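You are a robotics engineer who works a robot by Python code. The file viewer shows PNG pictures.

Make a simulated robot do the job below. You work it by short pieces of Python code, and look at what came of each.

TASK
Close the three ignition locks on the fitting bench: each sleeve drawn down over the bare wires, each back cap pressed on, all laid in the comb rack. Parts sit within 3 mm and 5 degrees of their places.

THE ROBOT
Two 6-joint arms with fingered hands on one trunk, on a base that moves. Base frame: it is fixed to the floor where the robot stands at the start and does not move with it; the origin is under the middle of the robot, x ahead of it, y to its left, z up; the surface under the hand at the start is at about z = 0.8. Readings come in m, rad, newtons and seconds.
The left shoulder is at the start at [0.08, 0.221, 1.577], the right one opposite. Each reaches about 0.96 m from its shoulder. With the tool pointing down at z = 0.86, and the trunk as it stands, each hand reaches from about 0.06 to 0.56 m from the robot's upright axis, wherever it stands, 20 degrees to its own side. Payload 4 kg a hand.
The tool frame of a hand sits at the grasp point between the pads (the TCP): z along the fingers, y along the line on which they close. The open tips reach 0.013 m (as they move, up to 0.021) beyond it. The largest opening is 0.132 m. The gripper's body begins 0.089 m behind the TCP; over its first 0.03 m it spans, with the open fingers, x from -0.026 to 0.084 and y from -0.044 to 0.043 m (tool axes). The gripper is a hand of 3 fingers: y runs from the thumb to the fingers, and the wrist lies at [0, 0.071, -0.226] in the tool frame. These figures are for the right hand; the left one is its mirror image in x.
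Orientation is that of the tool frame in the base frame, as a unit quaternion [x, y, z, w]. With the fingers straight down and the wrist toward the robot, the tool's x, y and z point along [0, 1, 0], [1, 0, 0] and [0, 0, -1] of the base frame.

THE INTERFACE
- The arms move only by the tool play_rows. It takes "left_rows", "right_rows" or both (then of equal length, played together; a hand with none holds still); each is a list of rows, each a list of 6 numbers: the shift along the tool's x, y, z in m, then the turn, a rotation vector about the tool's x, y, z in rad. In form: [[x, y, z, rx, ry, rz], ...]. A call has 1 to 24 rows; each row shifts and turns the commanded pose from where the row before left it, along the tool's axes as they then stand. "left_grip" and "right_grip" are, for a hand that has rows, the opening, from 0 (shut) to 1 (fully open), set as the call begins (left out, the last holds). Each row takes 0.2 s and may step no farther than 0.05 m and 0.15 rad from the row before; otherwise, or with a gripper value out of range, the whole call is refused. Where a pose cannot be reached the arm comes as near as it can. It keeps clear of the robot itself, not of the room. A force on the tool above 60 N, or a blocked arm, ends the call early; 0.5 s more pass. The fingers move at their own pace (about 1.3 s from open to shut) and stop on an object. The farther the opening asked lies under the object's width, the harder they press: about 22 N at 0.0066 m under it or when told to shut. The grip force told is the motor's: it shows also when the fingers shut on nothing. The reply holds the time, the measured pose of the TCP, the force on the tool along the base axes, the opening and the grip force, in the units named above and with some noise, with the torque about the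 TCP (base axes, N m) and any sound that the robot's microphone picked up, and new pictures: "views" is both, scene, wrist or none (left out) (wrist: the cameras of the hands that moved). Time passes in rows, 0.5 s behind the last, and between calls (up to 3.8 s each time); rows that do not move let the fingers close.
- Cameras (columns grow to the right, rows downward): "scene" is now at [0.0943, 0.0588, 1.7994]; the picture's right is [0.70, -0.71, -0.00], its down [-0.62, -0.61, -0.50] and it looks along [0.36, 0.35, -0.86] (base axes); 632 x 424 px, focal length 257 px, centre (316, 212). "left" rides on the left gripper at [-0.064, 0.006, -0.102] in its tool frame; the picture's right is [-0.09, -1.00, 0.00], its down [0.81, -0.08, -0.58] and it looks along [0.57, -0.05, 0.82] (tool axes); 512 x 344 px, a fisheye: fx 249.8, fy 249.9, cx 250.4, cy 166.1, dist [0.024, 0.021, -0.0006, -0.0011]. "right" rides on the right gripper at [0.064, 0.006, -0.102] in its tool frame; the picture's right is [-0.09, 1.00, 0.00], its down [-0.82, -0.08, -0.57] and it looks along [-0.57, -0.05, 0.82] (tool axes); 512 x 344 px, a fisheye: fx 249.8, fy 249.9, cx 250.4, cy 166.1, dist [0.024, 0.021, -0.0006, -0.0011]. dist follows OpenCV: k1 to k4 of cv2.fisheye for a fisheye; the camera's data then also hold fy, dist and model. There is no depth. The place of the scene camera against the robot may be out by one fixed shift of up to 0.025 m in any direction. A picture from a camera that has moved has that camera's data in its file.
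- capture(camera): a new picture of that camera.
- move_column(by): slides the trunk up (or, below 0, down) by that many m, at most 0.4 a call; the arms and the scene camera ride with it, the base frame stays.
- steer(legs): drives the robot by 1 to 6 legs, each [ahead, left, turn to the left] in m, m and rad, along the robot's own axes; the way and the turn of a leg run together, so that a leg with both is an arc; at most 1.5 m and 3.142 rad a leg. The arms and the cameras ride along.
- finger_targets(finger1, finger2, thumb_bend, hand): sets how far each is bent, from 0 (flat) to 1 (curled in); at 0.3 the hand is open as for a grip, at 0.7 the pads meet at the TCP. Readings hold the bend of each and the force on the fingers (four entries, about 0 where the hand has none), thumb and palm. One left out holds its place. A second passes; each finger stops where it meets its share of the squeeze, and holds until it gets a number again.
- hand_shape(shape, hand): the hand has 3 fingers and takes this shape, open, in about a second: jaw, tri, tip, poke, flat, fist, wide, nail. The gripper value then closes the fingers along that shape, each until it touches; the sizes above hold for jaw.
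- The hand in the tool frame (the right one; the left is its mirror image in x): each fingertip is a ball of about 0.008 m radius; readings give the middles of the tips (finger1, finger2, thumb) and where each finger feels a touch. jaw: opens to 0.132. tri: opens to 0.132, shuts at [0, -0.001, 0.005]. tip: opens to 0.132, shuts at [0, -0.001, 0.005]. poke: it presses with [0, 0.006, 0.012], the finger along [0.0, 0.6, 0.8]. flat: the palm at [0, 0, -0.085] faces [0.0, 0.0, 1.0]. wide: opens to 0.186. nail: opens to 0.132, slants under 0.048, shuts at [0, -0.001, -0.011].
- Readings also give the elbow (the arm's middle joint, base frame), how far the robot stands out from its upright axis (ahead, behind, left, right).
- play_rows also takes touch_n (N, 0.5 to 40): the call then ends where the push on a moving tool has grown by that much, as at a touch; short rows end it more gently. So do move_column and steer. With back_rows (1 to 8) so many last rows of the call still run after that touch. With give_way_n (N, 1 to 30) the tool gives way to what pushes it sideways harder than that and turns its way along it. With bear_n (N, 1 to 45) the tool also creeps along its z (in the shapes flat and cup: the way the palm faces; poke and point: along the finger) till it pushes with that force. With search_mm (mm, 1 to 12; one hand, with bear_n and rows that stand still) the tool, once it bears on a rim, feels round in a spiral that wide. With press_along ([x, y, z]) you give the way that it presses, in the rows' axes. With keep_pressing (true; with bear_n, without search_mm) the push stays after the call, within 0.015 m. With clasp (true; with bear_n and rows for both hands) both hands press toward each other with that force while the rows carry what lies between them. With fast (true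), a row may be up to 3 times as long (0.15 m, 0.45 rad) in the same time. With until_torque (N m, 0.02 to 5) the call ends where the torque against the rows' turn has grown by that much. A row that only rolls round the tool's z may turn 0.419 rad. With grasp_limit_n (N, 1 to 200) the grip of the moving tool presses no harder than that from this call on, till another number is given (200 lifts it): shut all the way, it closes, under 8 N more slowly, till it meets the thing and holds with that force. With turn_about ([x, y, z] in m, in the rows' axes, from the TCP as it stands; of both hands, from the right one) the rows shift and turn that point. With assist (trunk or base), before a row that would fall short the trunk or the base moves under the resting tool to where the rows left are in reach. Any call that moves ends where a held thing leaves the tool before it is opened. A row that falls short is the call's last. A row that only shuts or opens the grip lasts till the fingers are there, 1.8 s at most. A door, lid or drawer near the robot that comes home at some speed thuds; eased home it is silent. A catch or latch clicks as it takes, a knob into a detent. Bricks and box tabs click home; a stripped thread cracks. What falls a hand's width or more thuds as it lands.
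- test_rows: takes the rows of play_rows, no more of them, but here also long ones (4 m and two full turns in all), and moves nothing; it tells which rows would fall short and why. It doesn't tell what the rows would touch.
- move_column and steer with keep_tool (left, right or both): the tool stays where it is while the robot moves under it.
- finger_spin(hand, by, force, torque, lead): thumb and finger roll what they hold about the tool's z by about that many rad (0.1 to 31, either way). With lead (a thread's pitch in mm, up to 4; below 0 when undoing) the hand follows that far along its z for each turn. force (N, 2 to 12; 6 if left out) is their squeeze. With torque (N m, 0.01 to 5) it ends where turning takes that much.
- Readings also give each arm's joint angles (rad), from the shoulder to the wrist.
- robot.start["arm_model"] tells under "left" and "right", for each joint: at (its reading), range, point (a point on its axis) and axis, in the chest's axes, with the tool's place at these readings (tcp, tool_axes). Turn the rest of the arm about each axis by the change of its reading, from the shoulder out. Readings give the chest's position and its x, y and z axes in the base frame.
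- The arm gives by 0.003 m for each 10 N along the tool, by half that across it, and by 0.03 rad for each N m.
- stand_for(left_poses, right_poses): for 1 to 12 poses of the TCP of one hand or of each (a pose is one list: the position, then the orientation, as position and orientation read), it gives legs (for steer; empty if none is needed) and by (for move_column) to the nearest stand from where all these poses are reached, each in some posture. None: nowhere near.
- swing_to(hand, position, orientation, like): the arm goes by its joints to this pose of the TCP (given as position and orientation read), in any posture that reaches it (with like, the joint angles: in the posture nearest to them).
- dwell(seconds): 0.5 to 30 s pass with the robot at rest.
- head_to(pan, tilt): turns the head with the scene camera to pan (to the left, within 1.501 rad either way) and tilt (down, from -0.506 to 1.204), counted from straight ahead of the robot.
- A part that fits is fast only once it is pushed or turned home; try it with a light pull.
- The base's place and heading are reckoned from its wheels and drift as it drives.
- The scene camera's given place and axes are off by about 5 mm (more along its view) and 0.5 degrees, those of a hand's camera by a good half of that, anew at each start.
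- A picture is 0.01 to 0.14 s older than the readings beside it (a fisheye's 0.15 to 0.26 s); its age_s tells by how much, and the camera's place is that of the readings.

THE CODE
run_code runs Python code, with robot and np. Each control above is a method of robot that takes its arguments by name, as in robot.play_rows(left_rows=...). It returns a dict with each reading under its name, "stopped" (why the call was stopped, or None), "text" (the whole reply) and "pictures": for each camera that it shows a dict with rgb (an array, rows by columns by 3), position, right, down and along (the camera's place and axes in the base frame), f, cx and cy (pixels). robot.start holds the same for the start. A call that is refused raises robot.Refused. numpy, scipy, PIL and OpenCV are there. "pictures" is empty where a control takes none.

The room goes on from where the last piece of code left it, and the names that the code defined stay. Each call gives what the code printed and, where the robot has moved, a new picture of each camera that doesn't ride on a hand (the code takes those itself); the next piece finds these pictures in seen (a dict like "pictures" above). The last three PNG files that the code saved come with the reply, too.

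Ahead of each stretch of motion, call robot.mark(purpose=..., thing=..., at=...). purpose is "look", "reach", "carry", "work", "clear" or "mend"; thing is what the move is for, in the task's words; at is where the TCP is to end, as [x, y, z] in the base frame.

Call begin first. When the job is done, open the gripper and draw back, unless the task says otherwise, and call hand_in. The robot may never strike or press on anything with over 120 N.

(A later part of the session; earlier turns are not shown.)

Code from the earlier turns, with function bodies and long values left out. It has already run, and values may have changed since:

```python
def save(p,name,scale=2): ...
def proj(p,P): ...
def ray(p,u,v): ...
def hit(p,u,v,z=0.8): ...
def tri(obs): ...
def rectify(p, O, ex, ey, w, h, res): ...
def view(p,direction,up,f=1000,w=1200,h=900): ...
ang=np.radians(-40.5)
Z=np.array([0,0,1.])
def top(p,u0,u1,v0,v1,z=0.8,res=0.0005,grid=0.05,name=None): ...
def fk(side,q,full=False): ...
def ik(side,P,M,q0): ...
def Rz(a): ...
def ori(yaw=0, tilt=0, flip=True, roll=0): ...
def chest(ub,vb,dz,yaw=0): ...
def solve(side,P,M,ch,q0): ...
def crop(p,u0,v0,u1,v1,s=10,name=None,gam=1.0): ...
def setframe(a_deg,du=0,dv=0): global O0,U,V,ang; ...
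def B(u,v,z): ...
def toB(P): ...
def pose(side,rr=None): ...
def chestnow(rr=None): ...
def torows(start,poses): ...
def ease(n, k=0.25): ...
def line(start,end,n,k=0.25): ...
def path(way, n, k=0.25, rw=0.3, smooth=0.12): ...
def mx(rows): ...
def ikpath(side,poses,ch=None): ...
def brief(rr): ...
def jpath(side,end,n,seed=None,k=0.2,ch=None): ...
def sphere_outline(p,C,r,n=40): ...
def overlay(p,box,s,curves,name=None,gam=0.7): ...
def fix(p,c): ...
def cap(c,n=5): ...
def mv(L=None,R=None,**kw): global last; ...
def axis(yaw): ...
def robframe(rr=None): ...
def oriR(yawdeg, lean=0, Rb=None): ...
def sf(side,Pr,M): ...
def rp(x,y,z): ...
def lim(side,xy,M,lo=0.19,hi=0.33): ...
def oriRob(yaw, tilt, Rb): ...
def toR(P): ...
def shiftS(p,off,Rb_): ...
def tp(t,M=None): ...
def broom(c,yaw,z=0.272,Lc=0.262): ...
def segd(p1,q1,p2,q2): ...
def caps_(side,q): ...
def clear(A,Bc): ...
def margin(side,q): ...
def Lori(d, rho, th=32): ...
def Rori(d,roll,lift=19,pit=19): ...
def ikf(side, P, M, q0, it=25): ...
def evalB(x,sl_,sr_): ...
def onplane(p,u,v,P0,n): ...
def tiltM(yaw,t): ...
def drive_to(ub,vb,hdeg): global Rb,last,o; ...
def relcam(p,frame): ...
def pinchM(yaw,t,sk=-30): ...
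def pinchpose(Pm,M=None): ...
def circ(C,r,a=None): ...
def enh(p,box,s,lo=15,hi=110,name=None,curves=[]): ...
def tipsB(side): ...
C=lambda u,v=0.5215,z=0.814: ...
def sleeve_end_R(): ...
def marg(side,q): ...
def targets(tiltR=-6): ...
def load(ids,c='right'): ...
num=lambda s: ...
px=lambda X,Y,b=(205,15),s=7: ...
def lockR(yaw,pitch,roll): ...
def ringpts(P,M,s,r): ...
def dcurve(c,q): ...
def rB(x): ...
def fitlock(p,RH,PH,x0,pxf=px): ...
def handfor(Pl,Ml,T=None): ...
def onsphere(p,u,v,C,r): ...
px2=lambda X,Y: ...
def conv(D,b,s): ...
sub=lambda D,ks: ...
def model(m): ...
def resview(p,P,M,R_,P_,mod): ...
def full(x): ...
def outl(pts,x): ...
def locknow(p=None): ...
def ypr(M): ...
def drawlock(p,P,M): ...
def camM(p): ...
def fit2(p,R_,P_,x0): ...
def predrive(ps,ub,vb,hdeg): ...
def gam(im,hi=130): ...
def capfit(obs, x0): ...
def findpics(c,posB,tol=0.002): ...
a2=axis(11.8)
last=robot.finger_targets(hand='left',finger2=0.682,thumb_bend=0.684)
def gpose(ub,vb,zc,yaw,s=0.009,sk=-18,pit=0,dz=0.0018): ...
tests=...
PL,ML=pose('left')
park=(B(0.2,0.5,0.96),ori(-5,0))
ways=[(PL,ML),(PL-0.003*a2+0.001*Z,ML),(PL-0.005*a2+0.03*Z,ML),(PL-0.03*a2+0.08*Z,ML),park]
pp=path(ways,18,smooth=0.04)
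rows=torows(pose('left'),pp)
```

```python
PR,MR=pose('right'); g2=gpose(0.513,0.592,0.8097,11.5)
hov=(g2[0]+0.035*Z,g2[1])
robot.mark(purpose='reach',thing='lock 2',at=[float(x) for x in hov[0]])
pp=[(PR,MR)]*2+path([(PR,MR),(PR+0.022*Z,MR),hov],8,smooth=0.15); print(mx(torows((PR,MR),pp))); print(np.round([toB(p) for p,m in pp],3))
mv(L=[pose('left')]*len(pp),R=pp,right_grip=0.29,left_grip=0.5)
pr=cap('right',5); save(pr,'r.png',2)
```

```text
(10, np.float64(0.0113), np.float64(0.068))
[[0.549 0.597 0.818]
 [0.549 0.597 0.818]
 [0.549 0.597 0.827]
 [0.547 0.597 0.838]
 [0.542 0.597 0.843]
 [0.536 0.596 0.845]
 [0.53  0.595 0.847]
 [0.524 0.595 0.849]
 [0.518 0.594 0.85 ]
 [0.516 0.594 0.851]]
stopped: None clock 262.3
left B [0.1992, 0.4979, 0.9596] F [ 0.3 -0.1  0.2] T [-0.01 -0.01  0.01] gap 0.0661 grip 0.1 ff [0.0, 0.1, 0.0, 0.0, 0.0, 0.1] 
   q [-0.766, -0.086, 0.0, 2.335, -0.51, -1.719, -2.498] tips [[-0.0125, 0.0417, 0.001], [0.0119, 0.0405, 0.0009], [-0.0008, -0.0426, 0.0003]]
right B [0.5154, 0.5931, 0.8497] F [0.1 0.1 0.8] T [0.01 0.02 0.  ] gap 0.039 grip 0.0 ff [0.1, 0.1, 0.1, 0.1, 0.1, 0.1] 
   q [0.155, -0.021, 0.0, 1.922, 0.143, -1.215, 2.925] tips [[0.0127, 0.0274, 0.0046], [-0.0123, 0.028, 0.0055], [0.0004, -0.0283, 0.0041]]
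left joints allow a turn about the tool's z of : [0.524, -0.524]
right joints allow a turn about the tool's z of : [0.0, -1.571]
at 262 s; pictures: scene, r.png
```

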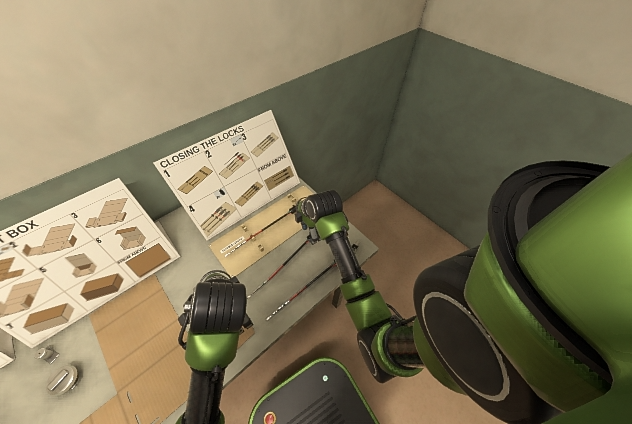

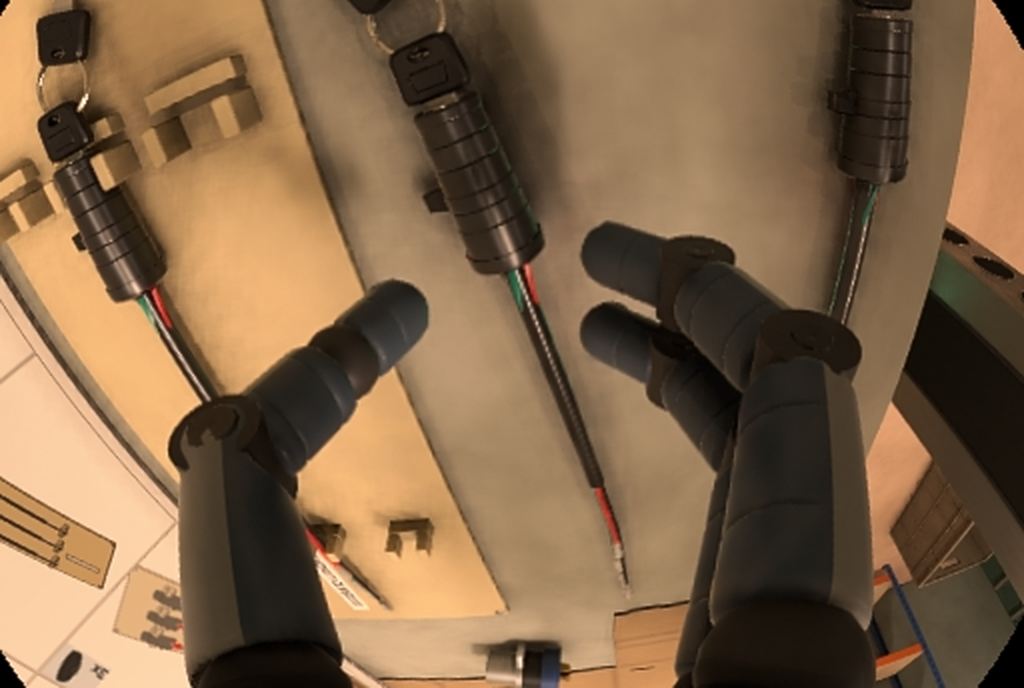

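```python
pr=cap('right',8); pr_a=pr
enh(pr,(190,10,300,180),6,5,170,'a.png'); enh(pr,(0,40,110,210),6,5,200,'b.png'); enh(pr,(390,0,480,170),6,5,170,'c.png')
```

```text
at 262 s; pictures: a.png, b.png, c.png
```

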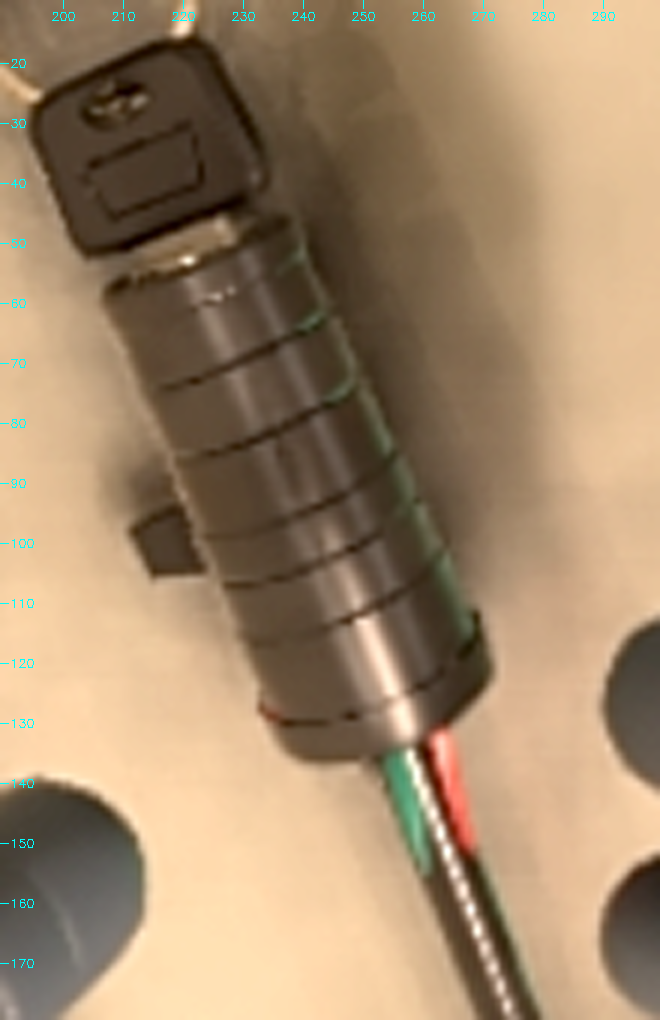

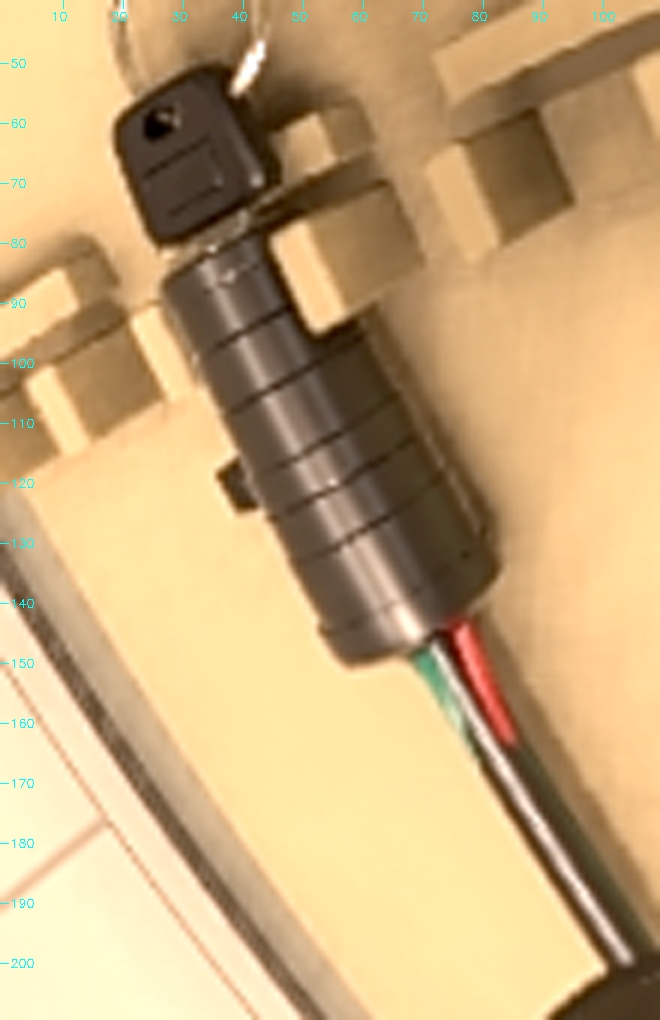

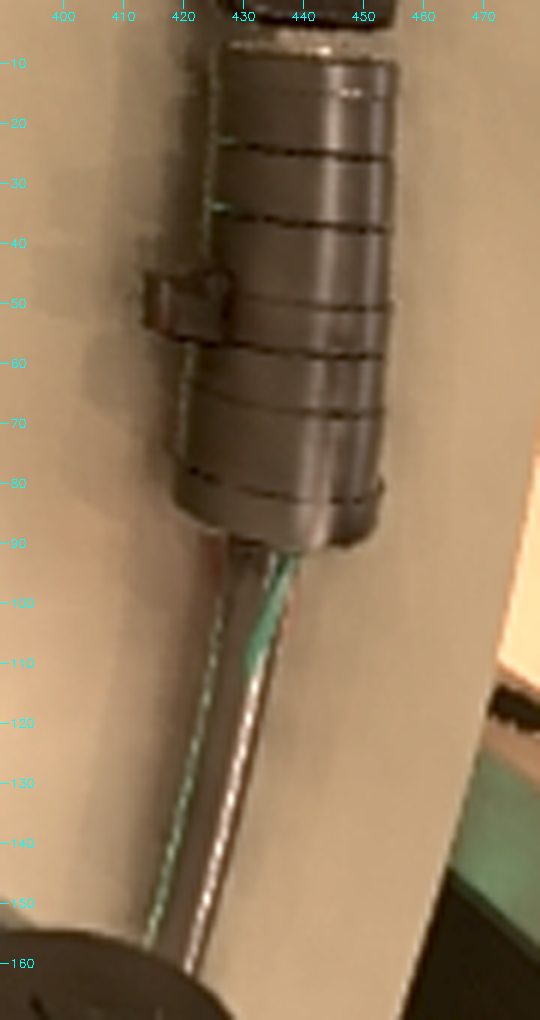

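```python
o,Rb=robframe(); og=B(0.01,0.135,0); hg=ang+np.radians(88)
dl=toR(og); dh=hg-last['robot x, y, heading'][2]
Vm=np.array([[np.sin(dh),-(1-np.cos(dh))],[1-np.cos(dh),np.sin(dh)]])/dh
leg=np.linalg.solve(Vm,dl[:2]); print(leg,dh)
robot.mark(purpose='reach',thing='lock 2',at=[float(x) for x in pose('right')[0]])
last=robot.steer(legs=[[float(leg[0]),float(leg[1]),float(dh)]],keep_tool='right'); brief(last)
o,Rb=robframe(); print(toB(o),np.degrees(last['robot x, y, heading'][2]-ang), last['chest position'])
pr=cap('right',8); save(pr,'r.png',2)
```

```text
[-0.0147  0.1489] 0.13203139469730651
stopped: None clock 266.3
left B [0.0025, 0.4987, 0.9601] F [0.8 0.4 0.7] T [0.02 0.03 0.01] gap 0.0661 grip 0.1 ff [0.0, 0.1, 0.1, 0.0, 0.0, 0.1] 
   q [-0.766, -0.086, 0.0, 2.335, -0.51, -1.719, -2.498] tips [[-0.0125, 0.0417, 0.001], [0.0119, 0.0405, 0.0009], [-0.0008, -0.0426, 0.0003]]
right B [0.5158, 0.5916, 0.8492] F [ 1.2 -0.2 -0.3] T [-0.02 -0.01 -0.03] gap 0.039 grip 0.1 ff [0.0, 0.0, 0.0, 0.0, 0.0, 0.0] 
   q [0.679, 0.113, 0.0, 1.765, 0.391, -1.29, 2.543] tips [[0.0127, 0.0274, 0.0046], [-0.0123, 0.028, 0.0055], [0.0004, -0.0283, 0.0041]]
[0.0048 0.1298 0.    ] 87.71172231877982 [0.0945, 0.0984, 1.3779]
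at 266 s; pictures: scene, r.png
```

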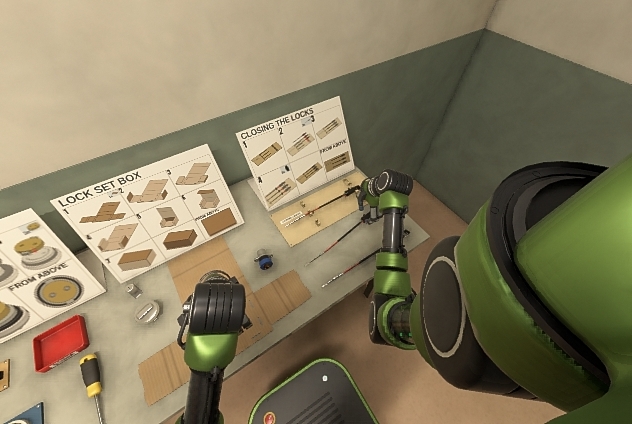

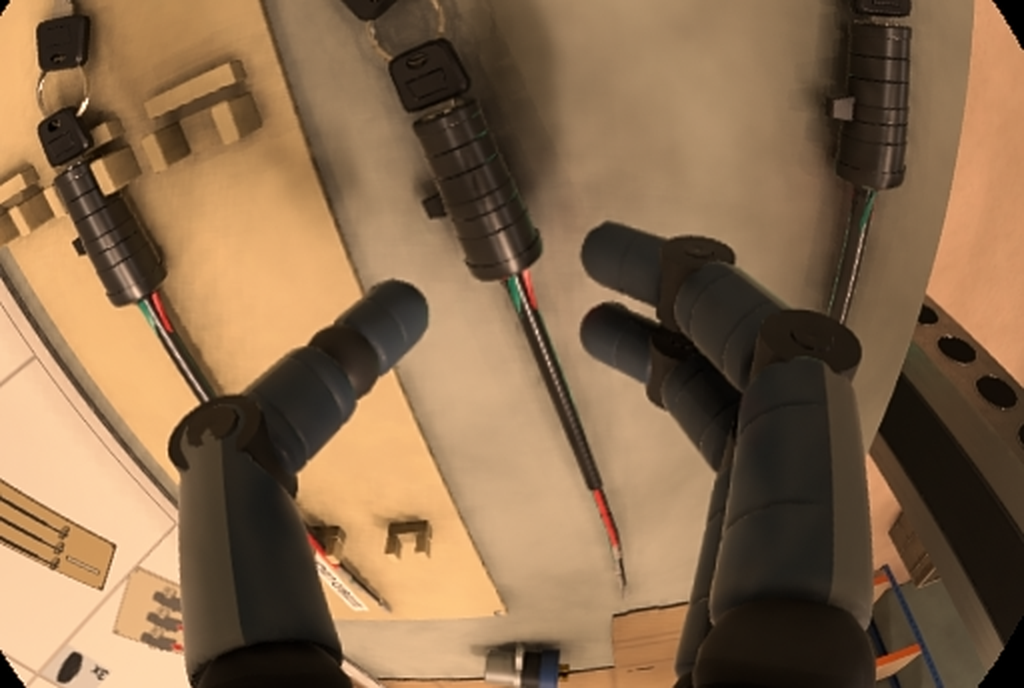

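```python
pr_b=pr
Pk,Mk=B(0.513,0.592,0.8097),lockR(11.5,0,-6)
enh(pr,(190,10,290,150),8,5,170,'a.png'); enh(pr,(190,10,290,150),8,5,170,'b.png',drawlock(pr,Pk,Mk))
```

```text
at 266 s; pictures: a.png, b.png
```

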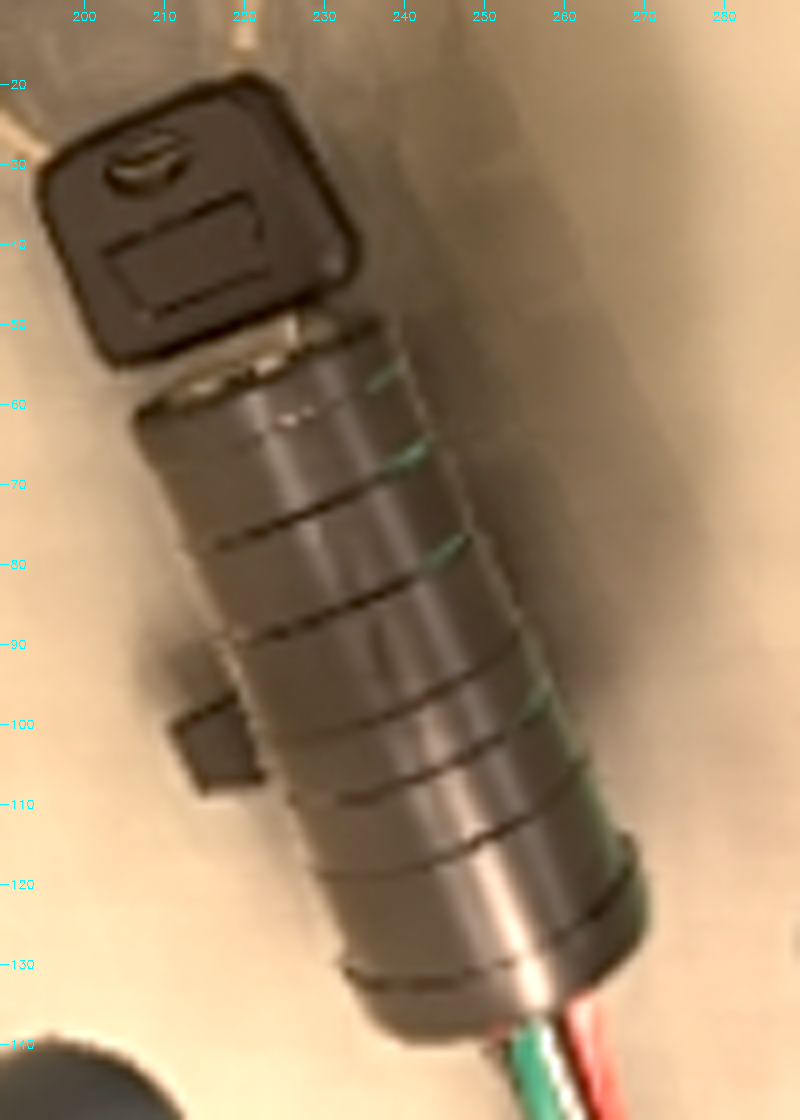

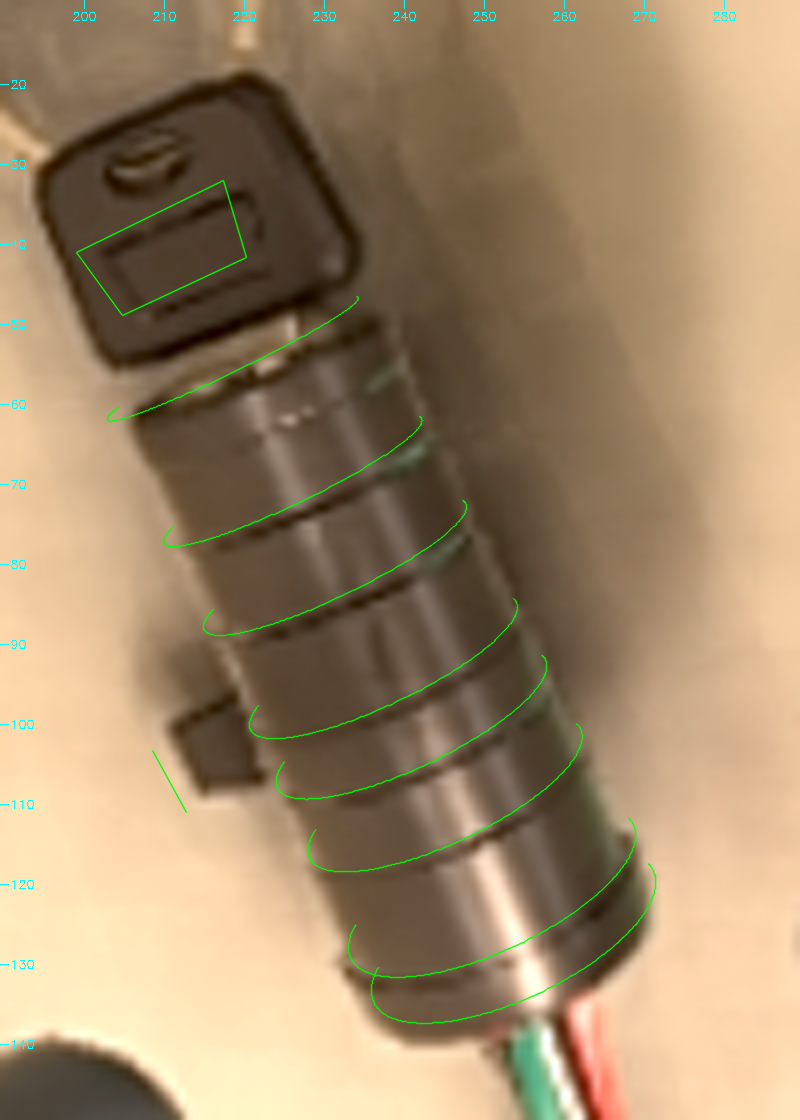

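```python
b=(190,10);s=8
Rd={'rear':[(385,1030),(430,1044),(480,1036),(590,987),(635,955)],'rim':[(355,975),(400,985),(460,982),(560,943),(610,905),(632,872)],'g4':[(340,875),(400,873),(470,848),(540,806),(580,765)],'g3':[(340,803),(400,790),(470,757),(520,718)],'g2':[(330,737),(390,715),(450,686),(500,655)],'g1':[(250,640),(320,617),(390,585),(450,550)],'g0':[(225,545),(290,522),(350,493),(410,460)],'front':[(140,418),(200,403),(300,358),(370,325)]}
Pd={'t1':(101,251),'t2':(250,192),'t3':(142,322),'t4':(272,271),'lro':(203,795),'lfo':(168,728)}
Pk,Mk=fit2(pr,conv(Rd,b,s),conv(Pd,b,s),[513,592,809.7,11.5,0,-6])
enh(pr,(190,10,290,150),8,5,170,'b.png',drawlock(pr,Pk,Mk))
enh(pr,(400,0,470,110),10,5,170,'c.png',drawlock(pr,B(0.523,0.467,0.809),lockR(-1,0,-6)))
top(pr,0.30,0.68,0.62,0.82,0.82,0.0004,0.02,'a.png')
```

```text
fit [511.7 592.3 810.2   9.5  -1.6 -19. ] 0.52
at 266 s; pictures: b.png, c.png, a.png
```

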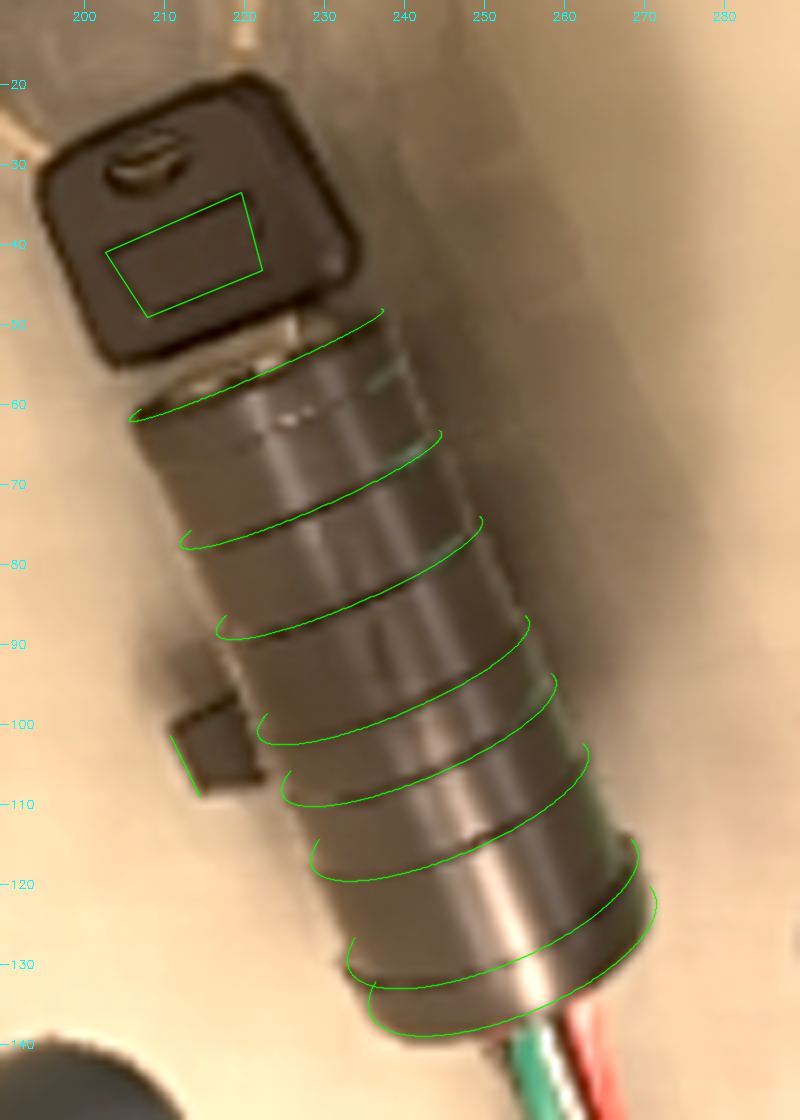

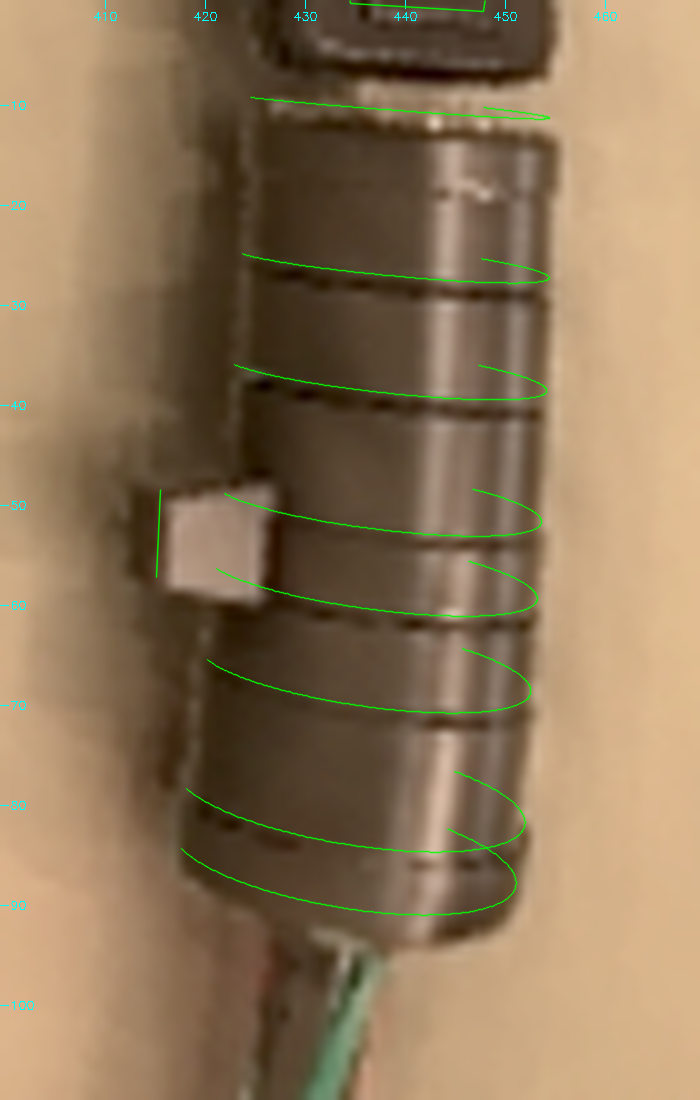

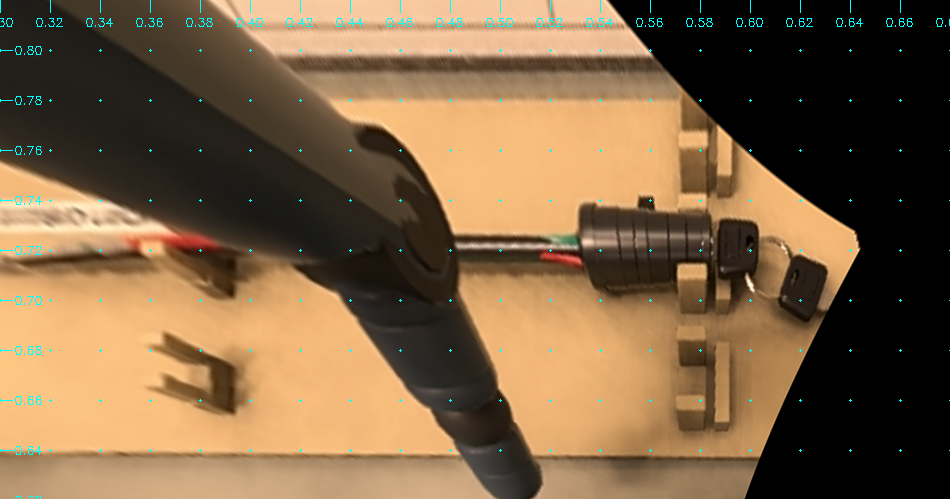

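```python
Pk2,Mk2=Pk,Mk
b=(400,0);s=10
Rd={'rear':[(190,882),(260,918),(340,942),(420,948),(490,928)],'rim':[(205,815),(290,843),(420,865),(490,863)],'g4':[(350,712),(440,724),(510,722)],'g3':[(300,606),(380,621),(460,628),(520,624)],'g2':[(320,533),(400,543),(470,547),(530,544)],'g1':[(260,388),(330,402),(400,410),(470,414),(530,413)],'g0':[(260,270),(330,282),(400,290),(470,295),(535,295)],'front':[(270,114),(350,124),(450,131),(540,137)]}
Pd={'lro':(163,594),'lfo':(168,494)}
Pk1,Mk1=fit2(pr,conv(Rd,b,s),conv(Pd,b,s),[523,467,809,-1,0,-6])
M0=lockR(*ypr(Mk1)[:2],0)
for nm,q in {'top outer r':(163,594),'top outer f':(168,494),'bot outer r':(130,585),'bot outer f':(135,487)}.items():
    for l in (0.0175,0.0182):
        X=onplane(pr,*px(*q,b,s),Pk1+M0[:,1]*l,M0[:,1]); print(nm,l,np.round(M0.T@(X-Pk1)*1e3,1))
for nm,q in {'top inner r':(262,604),'top inner f':(272,485)}.items():
    d=ray(pr,*px(*q,b,s)); C=M0.T@(pr['position']-Pk1); d=M0.T@d; r=0.0108
    A_=d[1]**2+d[2]**2; B_=2*(C[1]*d[1]+C[2]*d[2]); C_=C[1]**2+C[2]**2-r*r; t=(-B_-np.sqrt(B_*B_-4*A_*C_))/2/A_; print(nm,np.round((C+t*d)*1e3,1))
enh(pr,(405,35,440,75),24,5,120,'c.png',drawlock(pr,Pk1,Mk1))
```

```text
fit [521.7 468.2 809.9  -3.2  -2.7  -2.1] 0.52
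top outer r 0.0175 [19.4 17.5  1.9]
top outer r 0.0182 [19.5 18.2  2.9]
top outer f 0.0175 [25.6 17.5  1.9]
top outer f 0.0182 [25.7 18.2  2.9]
bot outer r 0.0175 [19.2 17.5 -1.9]
bot outer r 0.0182 [19.4 18.2 -0.8]
bot outer f 0.0175 [25.5 17.5 -1.8]
bot outer f 0.0182 [25.6 18.2 -0.8]
top inner r [18.9 10.4  2.8]
top inner f [26.4 10.4  3. ]
at 266 s; pictures: c.png
```

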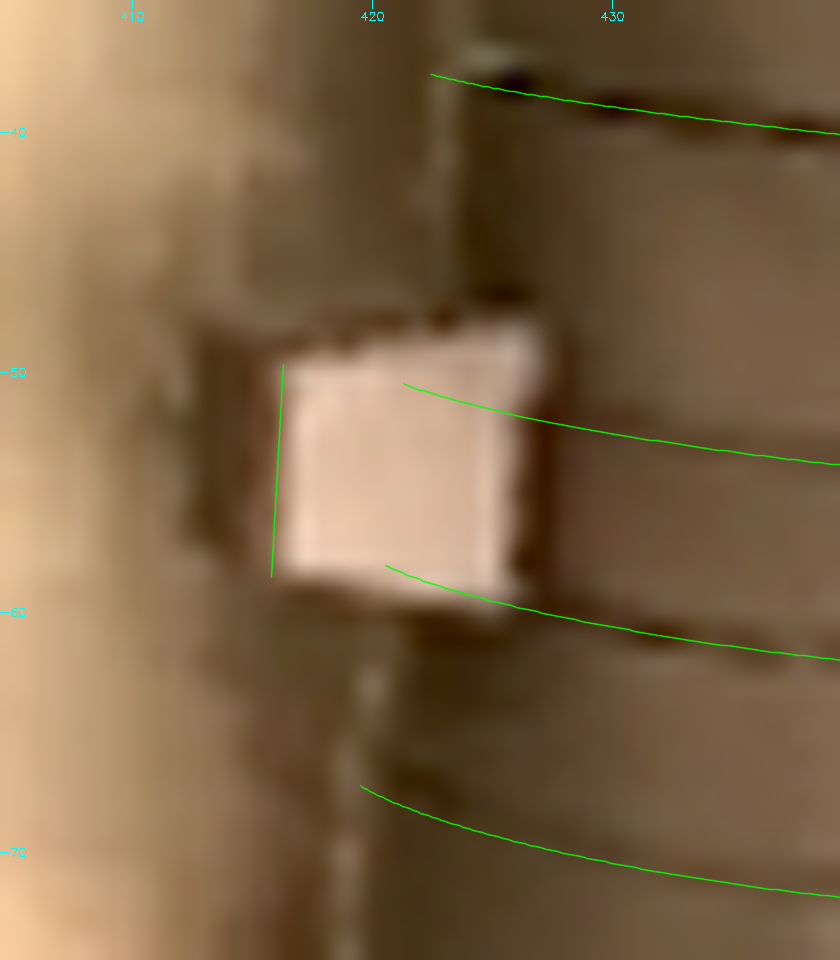

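```python
def gpose(ub,vb,zc,yaw,s=0.009,sk=-18,pit=0,dz=0.0018,roll=0):
    Ml=lockR(yaw,pit,roll); Pl=B(ub,vb,zc); M0=ori(sk,0); Mh=Ml@lockR(0,0,0).T@M0
    Pm=Pl+Ml@np.array([s,0,dz]); return (Pm-Mh@np.array([0.006,-0.0005,0.0045]),Mh)
g2=gpose(0.5117,0.5923,0.8102,9.5,s=0.0095,pit=-1.6,dz=0.002,roll=-6)
print(np.round([toB(g2[0]+g2[1]@np.array(t)) for t in last['right_fingertips']],4)); print({k:last[k] for k in last if 'right' in k and ('bend' in k or 'finger' in k)})
robot.mark(purpose='reach',thing='lock 2',at=[float(x) for x in g2[0]])
pp=line(pose('right'),g2,7); mv(R=pp,touch_n=3); print(tipsB('right'))
pr=cap('right',8); enh(pr,(170,60,350,240),5,5,150,'a.png',drawlock(pr,Pk2,Mk2))
```

```text
[[0.5236 0.5657 0.8149]
 [0.4988 0.5686 0.8139]
 [0.5196 0.6223 0.8093]]
{'right_finger_gap': 0.039, 'right_bend': [0.58, 0.59, 0.58], 'right_finger forces': [0.0, 0.0, 0.0, 0.0, 0.0, 0.0], 'right_fingertips': [[0.0127, 0.0274, 0.0046], [-0.0123, 0.028, 0.0055], [0.0004, -0.0283, 0.0041]]}
stopped: None clock 268.4
left B [0.0024, 0.4988, 0.96] F [ 0.7 -0.2 -0.5] T [ 0.01 -0.01  0.03] gap 0.0661 grip 0.1 ff [0.0, 0.0, 0.1, 0.0, 0.0, 0.0] 
   q [-0.766, -0.086, 0.0, 2.335, -0.51, -1.719, -2.496] tips [[-0.0125, 0.0417, 0.001], [0.0119, 0.0405, 0.0009], [-0.0008, -0.0426, 0.0003]]
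right B [0.5153, 0.5954, 0.8184] F [-0.3  0.1  0.3] T [0.04 0.03 0.02] gap 0.0395 grip 0.1 ff [0.1, 0.0, 0.0, 0.0, 0.4, 0.0] 
   q [0.635, 0.161, 0.0, 1.628, 0.295, -1.272, 2.594] tips [[0.0127, 0.0274, 0.0046], [-0.0123, 0.028, 0.0055], [0.0004, -0.0283, 0.0041]]
right_touch : [None, None, [-0.0052, -0.0304, 0.014]]
right joints allow a turn about the tool's z of : [0.349, -1.396]
[[0.524  0.5662 0.8168]
 [0.4991 0.569  0.8158]
 [0.5196 0.6228 0.8113]]
at 268 s; pictures: scene, a.png
```

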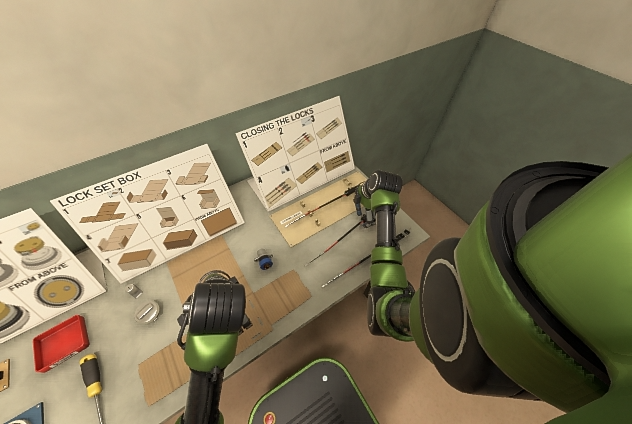

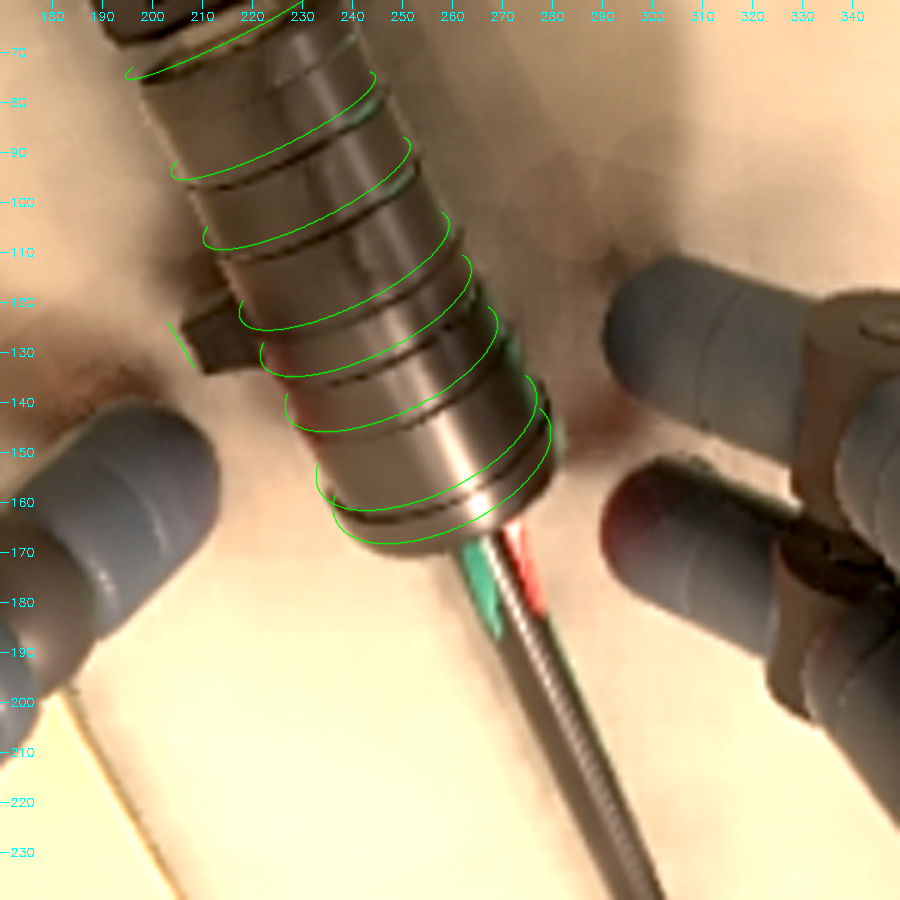

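```python
enh(pr,(180,15,300,180),7,5,150,'a.png')
def tipsL(Pk,Mk):
    P,M=pose('right'); return np.round([Mk.T@(P+M@np.array(t)-Pk)*1e3 for t in last['right_fingertips']],1)
print(tipsL(Pk2,lockR(9.5,-1.6,0)))
```

```text
[[  7.5 -27.8   6.8]
 [-16.4 -20.9   5.1]
 [ 12.8  28.7   1.5]]
at 268 s; pictures: a.png
```

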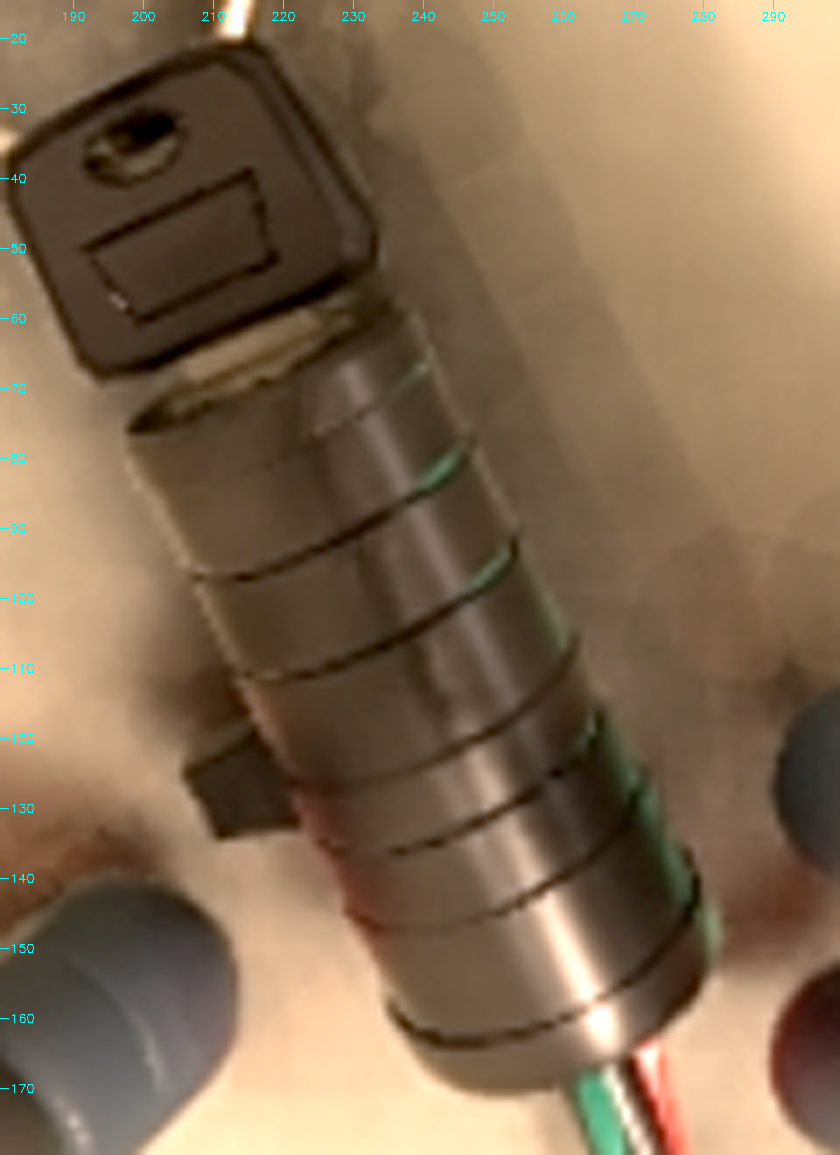

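```python
b=(180,15);s=7
Rd={'rear':[(420,1070),(470,1091),(530,1094),(600,1068),(680,1025),(712,985)],'rim':[(395,1018),(440,1044),(510,1038),(590,1003),(660,950),(697,895)],'g4':[(370,922),(440,930),(520,905),(590,860),(635,805)],'g3':[(330,849),(400,853),(470,828),(540,786),(585,748)],'g2':[(300,786),(370,783),(440,758),(510,716),(560,668)],'g1':[(250,680),(310,674),(380,650),(450,613),(505,565)],'g0':[(205,578),(260,574),(330,546),(400,508),(455,462)],'front':[(135,428),(200,412),(280,377),(350,338)]}
Pd={'t1':(85,251),'t2':(253,171),'t3':(133,323),'t4':(276,259),'lro':(217,838),'lfo':(183,773)}
Pk2,Mk2=fit2(pr,conv(Rd,b,s),conv(Pd,b,s),[511,592,810,9.5,-1.6,-19])
print(tipsL(Pk2,lockR(*ypr(Mk2)[:2],0)))
```

```text
fit [510.7 591.4 811.1   9.5  -2.1 -20.1] 0.63
[[  8.7 -27.1   6. ]
 [-15.3 -20.2   4.1]
 [ 14.   29.4   0.7]]
at 268 s; pictures: none, as the robot has not moved
```

```python
last=robot.finger_targets(finger1=0.663,thumb_bend=0.68,hand='right'); brief(last); print(last['right_bend'])
pr=cap('right',8); enh(pr,(180,15,300,180),7,5,150,'a.png')
```

```text
stopped: None clock 269.8
left B [0.0023, 0.4987, 0.96] F [ 0.3 -0.   0. ] T [ 0.01 -0.    0.01] gap 0.0661 grip 0.1 ff [0.1, 0.0, 0.0, 0.1, 0.0, 0.1] 
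   q [-0.766, -0.086, 0.0, 2.335, -0.51, -1.719, -2.498] tips [[-0.0125, 0.0417, 0.001], [0.0119, 0.0405, 0.0009], [-0.0008, -0.0426, 0.0003]]
right B [0.5144, 0.595, 0.8187] F [ 0.3 -0.8  3.6] T [ 0.01  0.01 -0.03] gap 0.0202 grip 6.4 ff [5.1, 0.1, 0.0, 0.0, 7.3, 0.1] 
   q [0.635, 0.161, 0.0, 1.63, 0.293, -1.274, 2.595] tips [[0.0129, 0.0147, 0.0059], [-0.0123, 0.028, 0.0055], [-0.0002, -0.0181, 0.0066]]
left_mean force : [-0.13, -0.05, -0.11]
right_mean force : [-0.11, 0.03, 1.65]
right_touch : [[0.0093, 0.009, 0.0064], None, [0.0003, -0.0147, 0.009]]
[0.66, 0.59, 0.66]
at 270 s; pictures: scene, a.png
```

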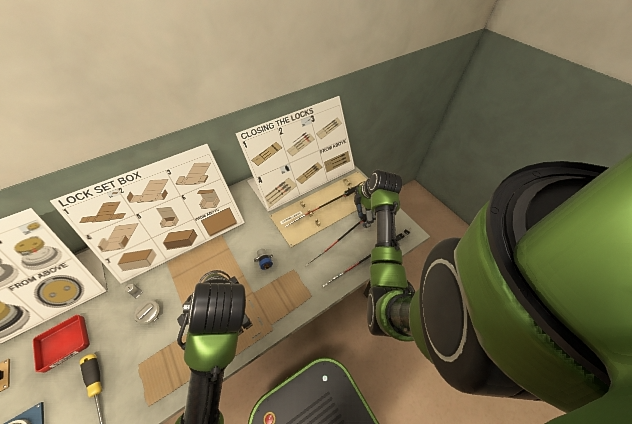

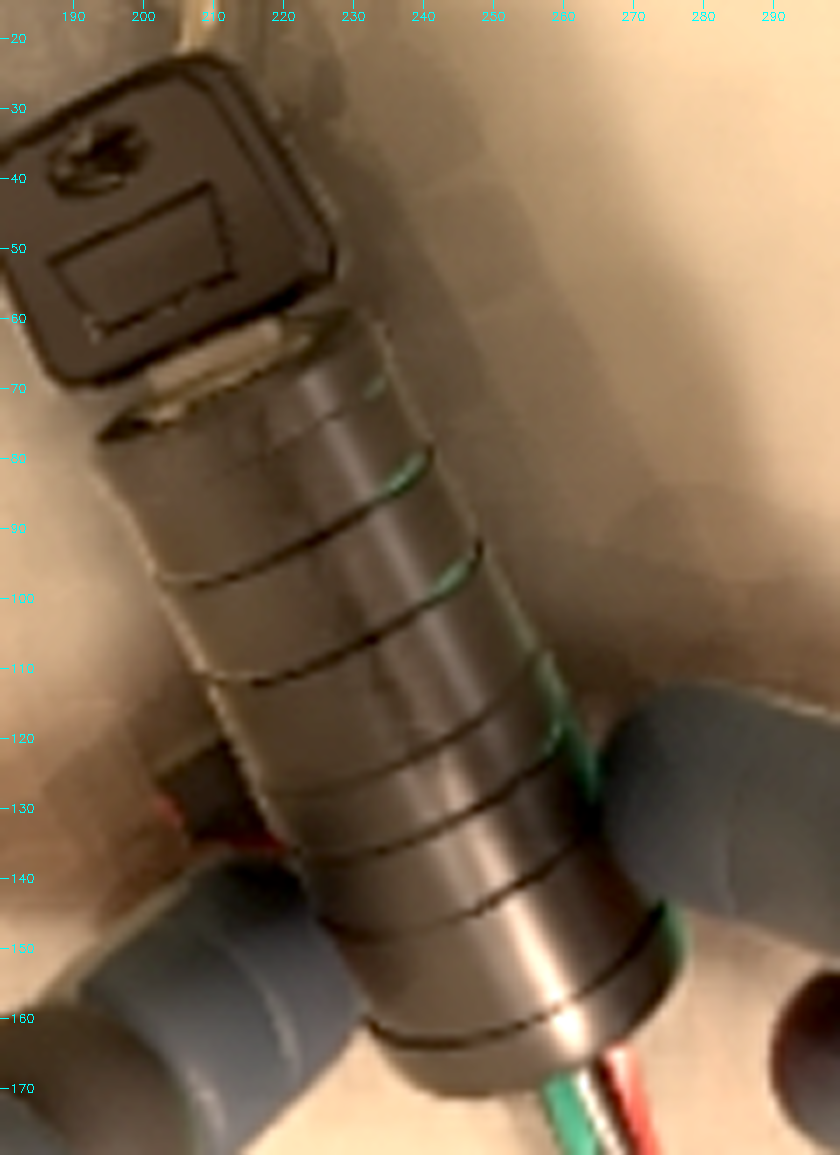

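```python
b=(180,15);s=7
Rd={'rear':[(400,1078),(450,1096),(510,1094),(580,1065),(650,1020),(683,975)],'rim':[(370,1020),(420,1045),(490,1038),(570,1000),(630,952),(665,905)],'g4':[(330,930),(400,938),(480,912),(540,877),(585,835)],'g3':[(300,857),(360,858),(430,835),(500,797),(550,755)],'g2':[(280,797),(340,790),(410,762),(480,718)],'g1':[(225,683),(270,682),(350,652),(420,613),(470,570)],'g0':[(170,582),(220,583),(300,551),(370,510),(420,465)],'front':[(100,438),(170,420),(250,383),(320,343)]}
Pd={'t1':(50,263),'t2':(210,183),'t3':(98,337),'t4':(235,271),'lro':(187,840),'lfo':(155,783)}
Pk2,Mk2=fit2(pr,conv(Rd,b,s),conv(Pd,b,s),[511,592,810,9.5,-1.6,-19])
print(tipsL(Pk2,lockR(*ypr(Mk2)[:2],0)))
```

```text
fit [512.1 592.7 811.    9.9  -2.1 -20. ] 0.51
[[ 10.2 -16.6   3.9]
 [-17.9 -21.3   4.4]
 [  8.   18.4  -0.4]]
at 270 s; pictures: none, as the robot has not moved
```

```python
last=robot.finger_targets(finger1=0.663,thumb_bend=0.692,hand='right'); brief(last); print(last['right_bend'])
pr=cap('right',8); enh(pr,(180,15,300,180),7,5,150,'a.png')
```

```text
stopped: None clock 270.8
left B [0.0025, 0.4989, 0.9601] F [ 0.8 -0.1  0.7] T [ 0.01 -0.    0.02] gap 0.0661 grip 0.0 ff [0.0, 0.1, 0.1, 0.0, 0.1, 0.0] 
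   q [-0.766, -0.086, 0.0, 2.335, -0.51, -1.719, -2.498] tips [[-0.0125, 0.0417, 0.001], [0.0119, 0.0405, 0.0009], [-0.0008, -0.0426, 0.0003]]
right B [0.5145, 0.5952, 0.8164] F [0.6 0.2 0.2] T [ 0.01 -0.01  0.03] gap 0.0187 grip 11.9 ff [11.0, 0.6, 0.0, 0.0, 11.8, 0.0] 
   q [0.635, 0.161, 0.0, 1.627, 0.293, -1.271, 2.594] tips [[0.0115, 0.0269, 0.0077], [-0.0114, 0.0286, 0.0044], [-0.0001, -0.0055, 0.0018]]
left_mean force : [-0.22, 0.23, 0.13]
right_mean force : [0.09, 0.1, 1.1]
right_touch : [[0.0094, 0.022, 0.0084], [-0.0149, 0.0209, 0.0063], [0.0027, 0.0012, 0.0042]]
[0.58, 0.58, 0.73]
at 271 s; pictures: scene, a.png
```

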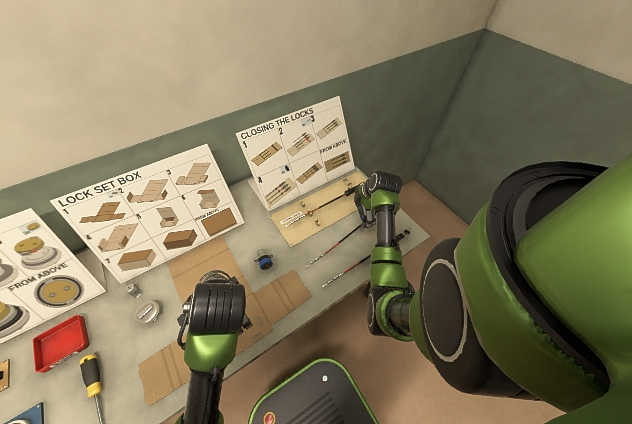

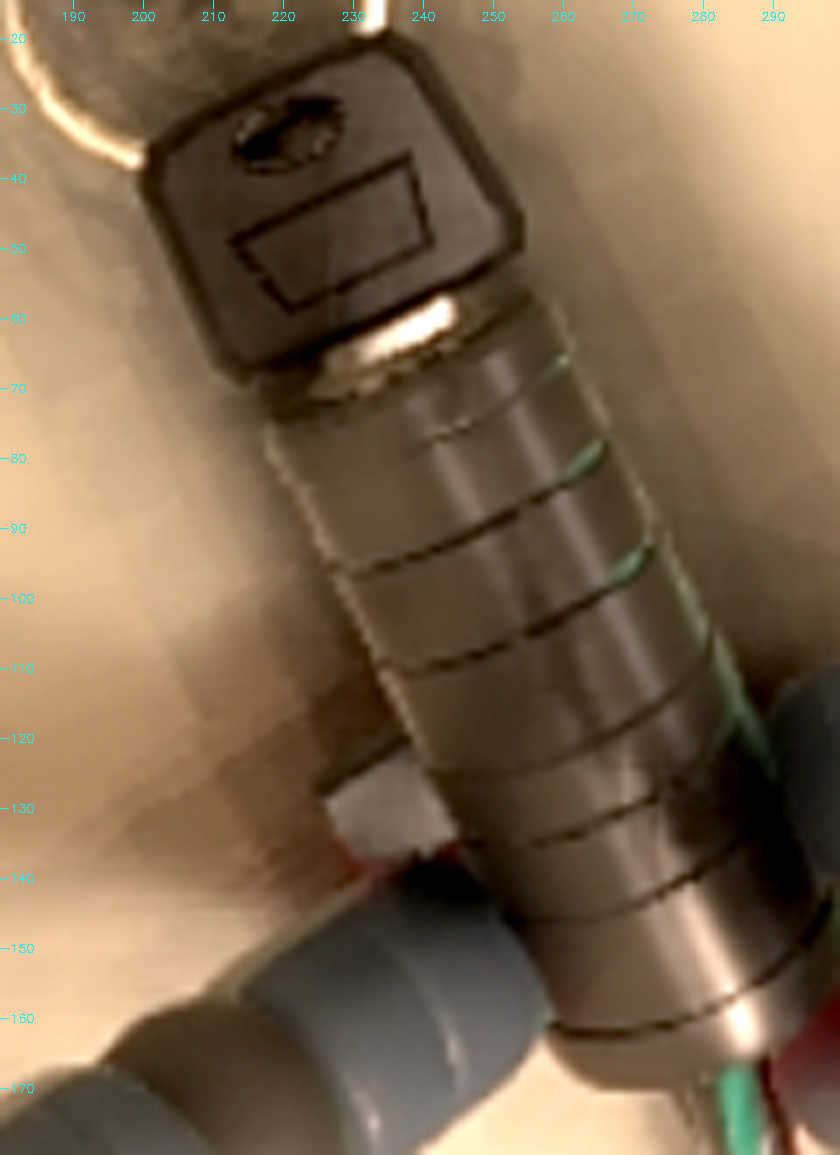

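```python
b=(180,15);s=7
Rd={'rear':[(560,1060),(600,1085),(660,1091),(740,1068)],'rim':[(555,1030),(610,1035),(690,1018),(760,978),(810,930),(828,900)],'g4':[(520,917),(590,920),(660,897),(720,862),(765,815)],'g3':[(480,843),(540,845),(600,826),(660,798)],'g2':[(440,775),(500,772),(570,752),(640,722)],'g1':[(390,673),(440,668),(520,640),(590,605),(640,560)],'g0':[(345,575),(400,570),(470,540),(540,500),(595,455)],'front':[(275,420),(340,408),(420,368),(490,325)]}
Pd={'t1':(232,241),'t2':(411,154),'t3':(292,312),'t4':(432,242),'lro':(362,868),'lfo':(322,800)}
Pk2,Mk2=fit2(pr,conv(Rd,b,s),conv(Pd,b,s),[511,582,810,9.5,-1.6,0])
print(tipsL(Pk2,lockR(*ypr(Mk2)[:2],0)))
P,M=pose('right'); TL=(M.T@(Pk2-P),M.T@Mk2); print(TL)
save(pr,'r.png',2); enh(pr,(180,15,340,230),5,5,150,'a.png',drawlock(pr,Pk2,Mk2))
```

```text
fit [510.1 582.2 811.4  11.   -3.6  -3.8] 0.66
[[  8.7 -18.    0.9]
 [-13.5 -11.8   2.8]
 [  8.3  16.8   3.2]]
(array([-0.0027,  0.0128,  0.0064]), array([[ 0.9424, -0.3313,  0.0464],
       [-0.3327, -0.9427,  0.0244],
       [ 0.0357, -0.0384, -0.9986]]))
at 271 s; pictures: r.png, a.png
```

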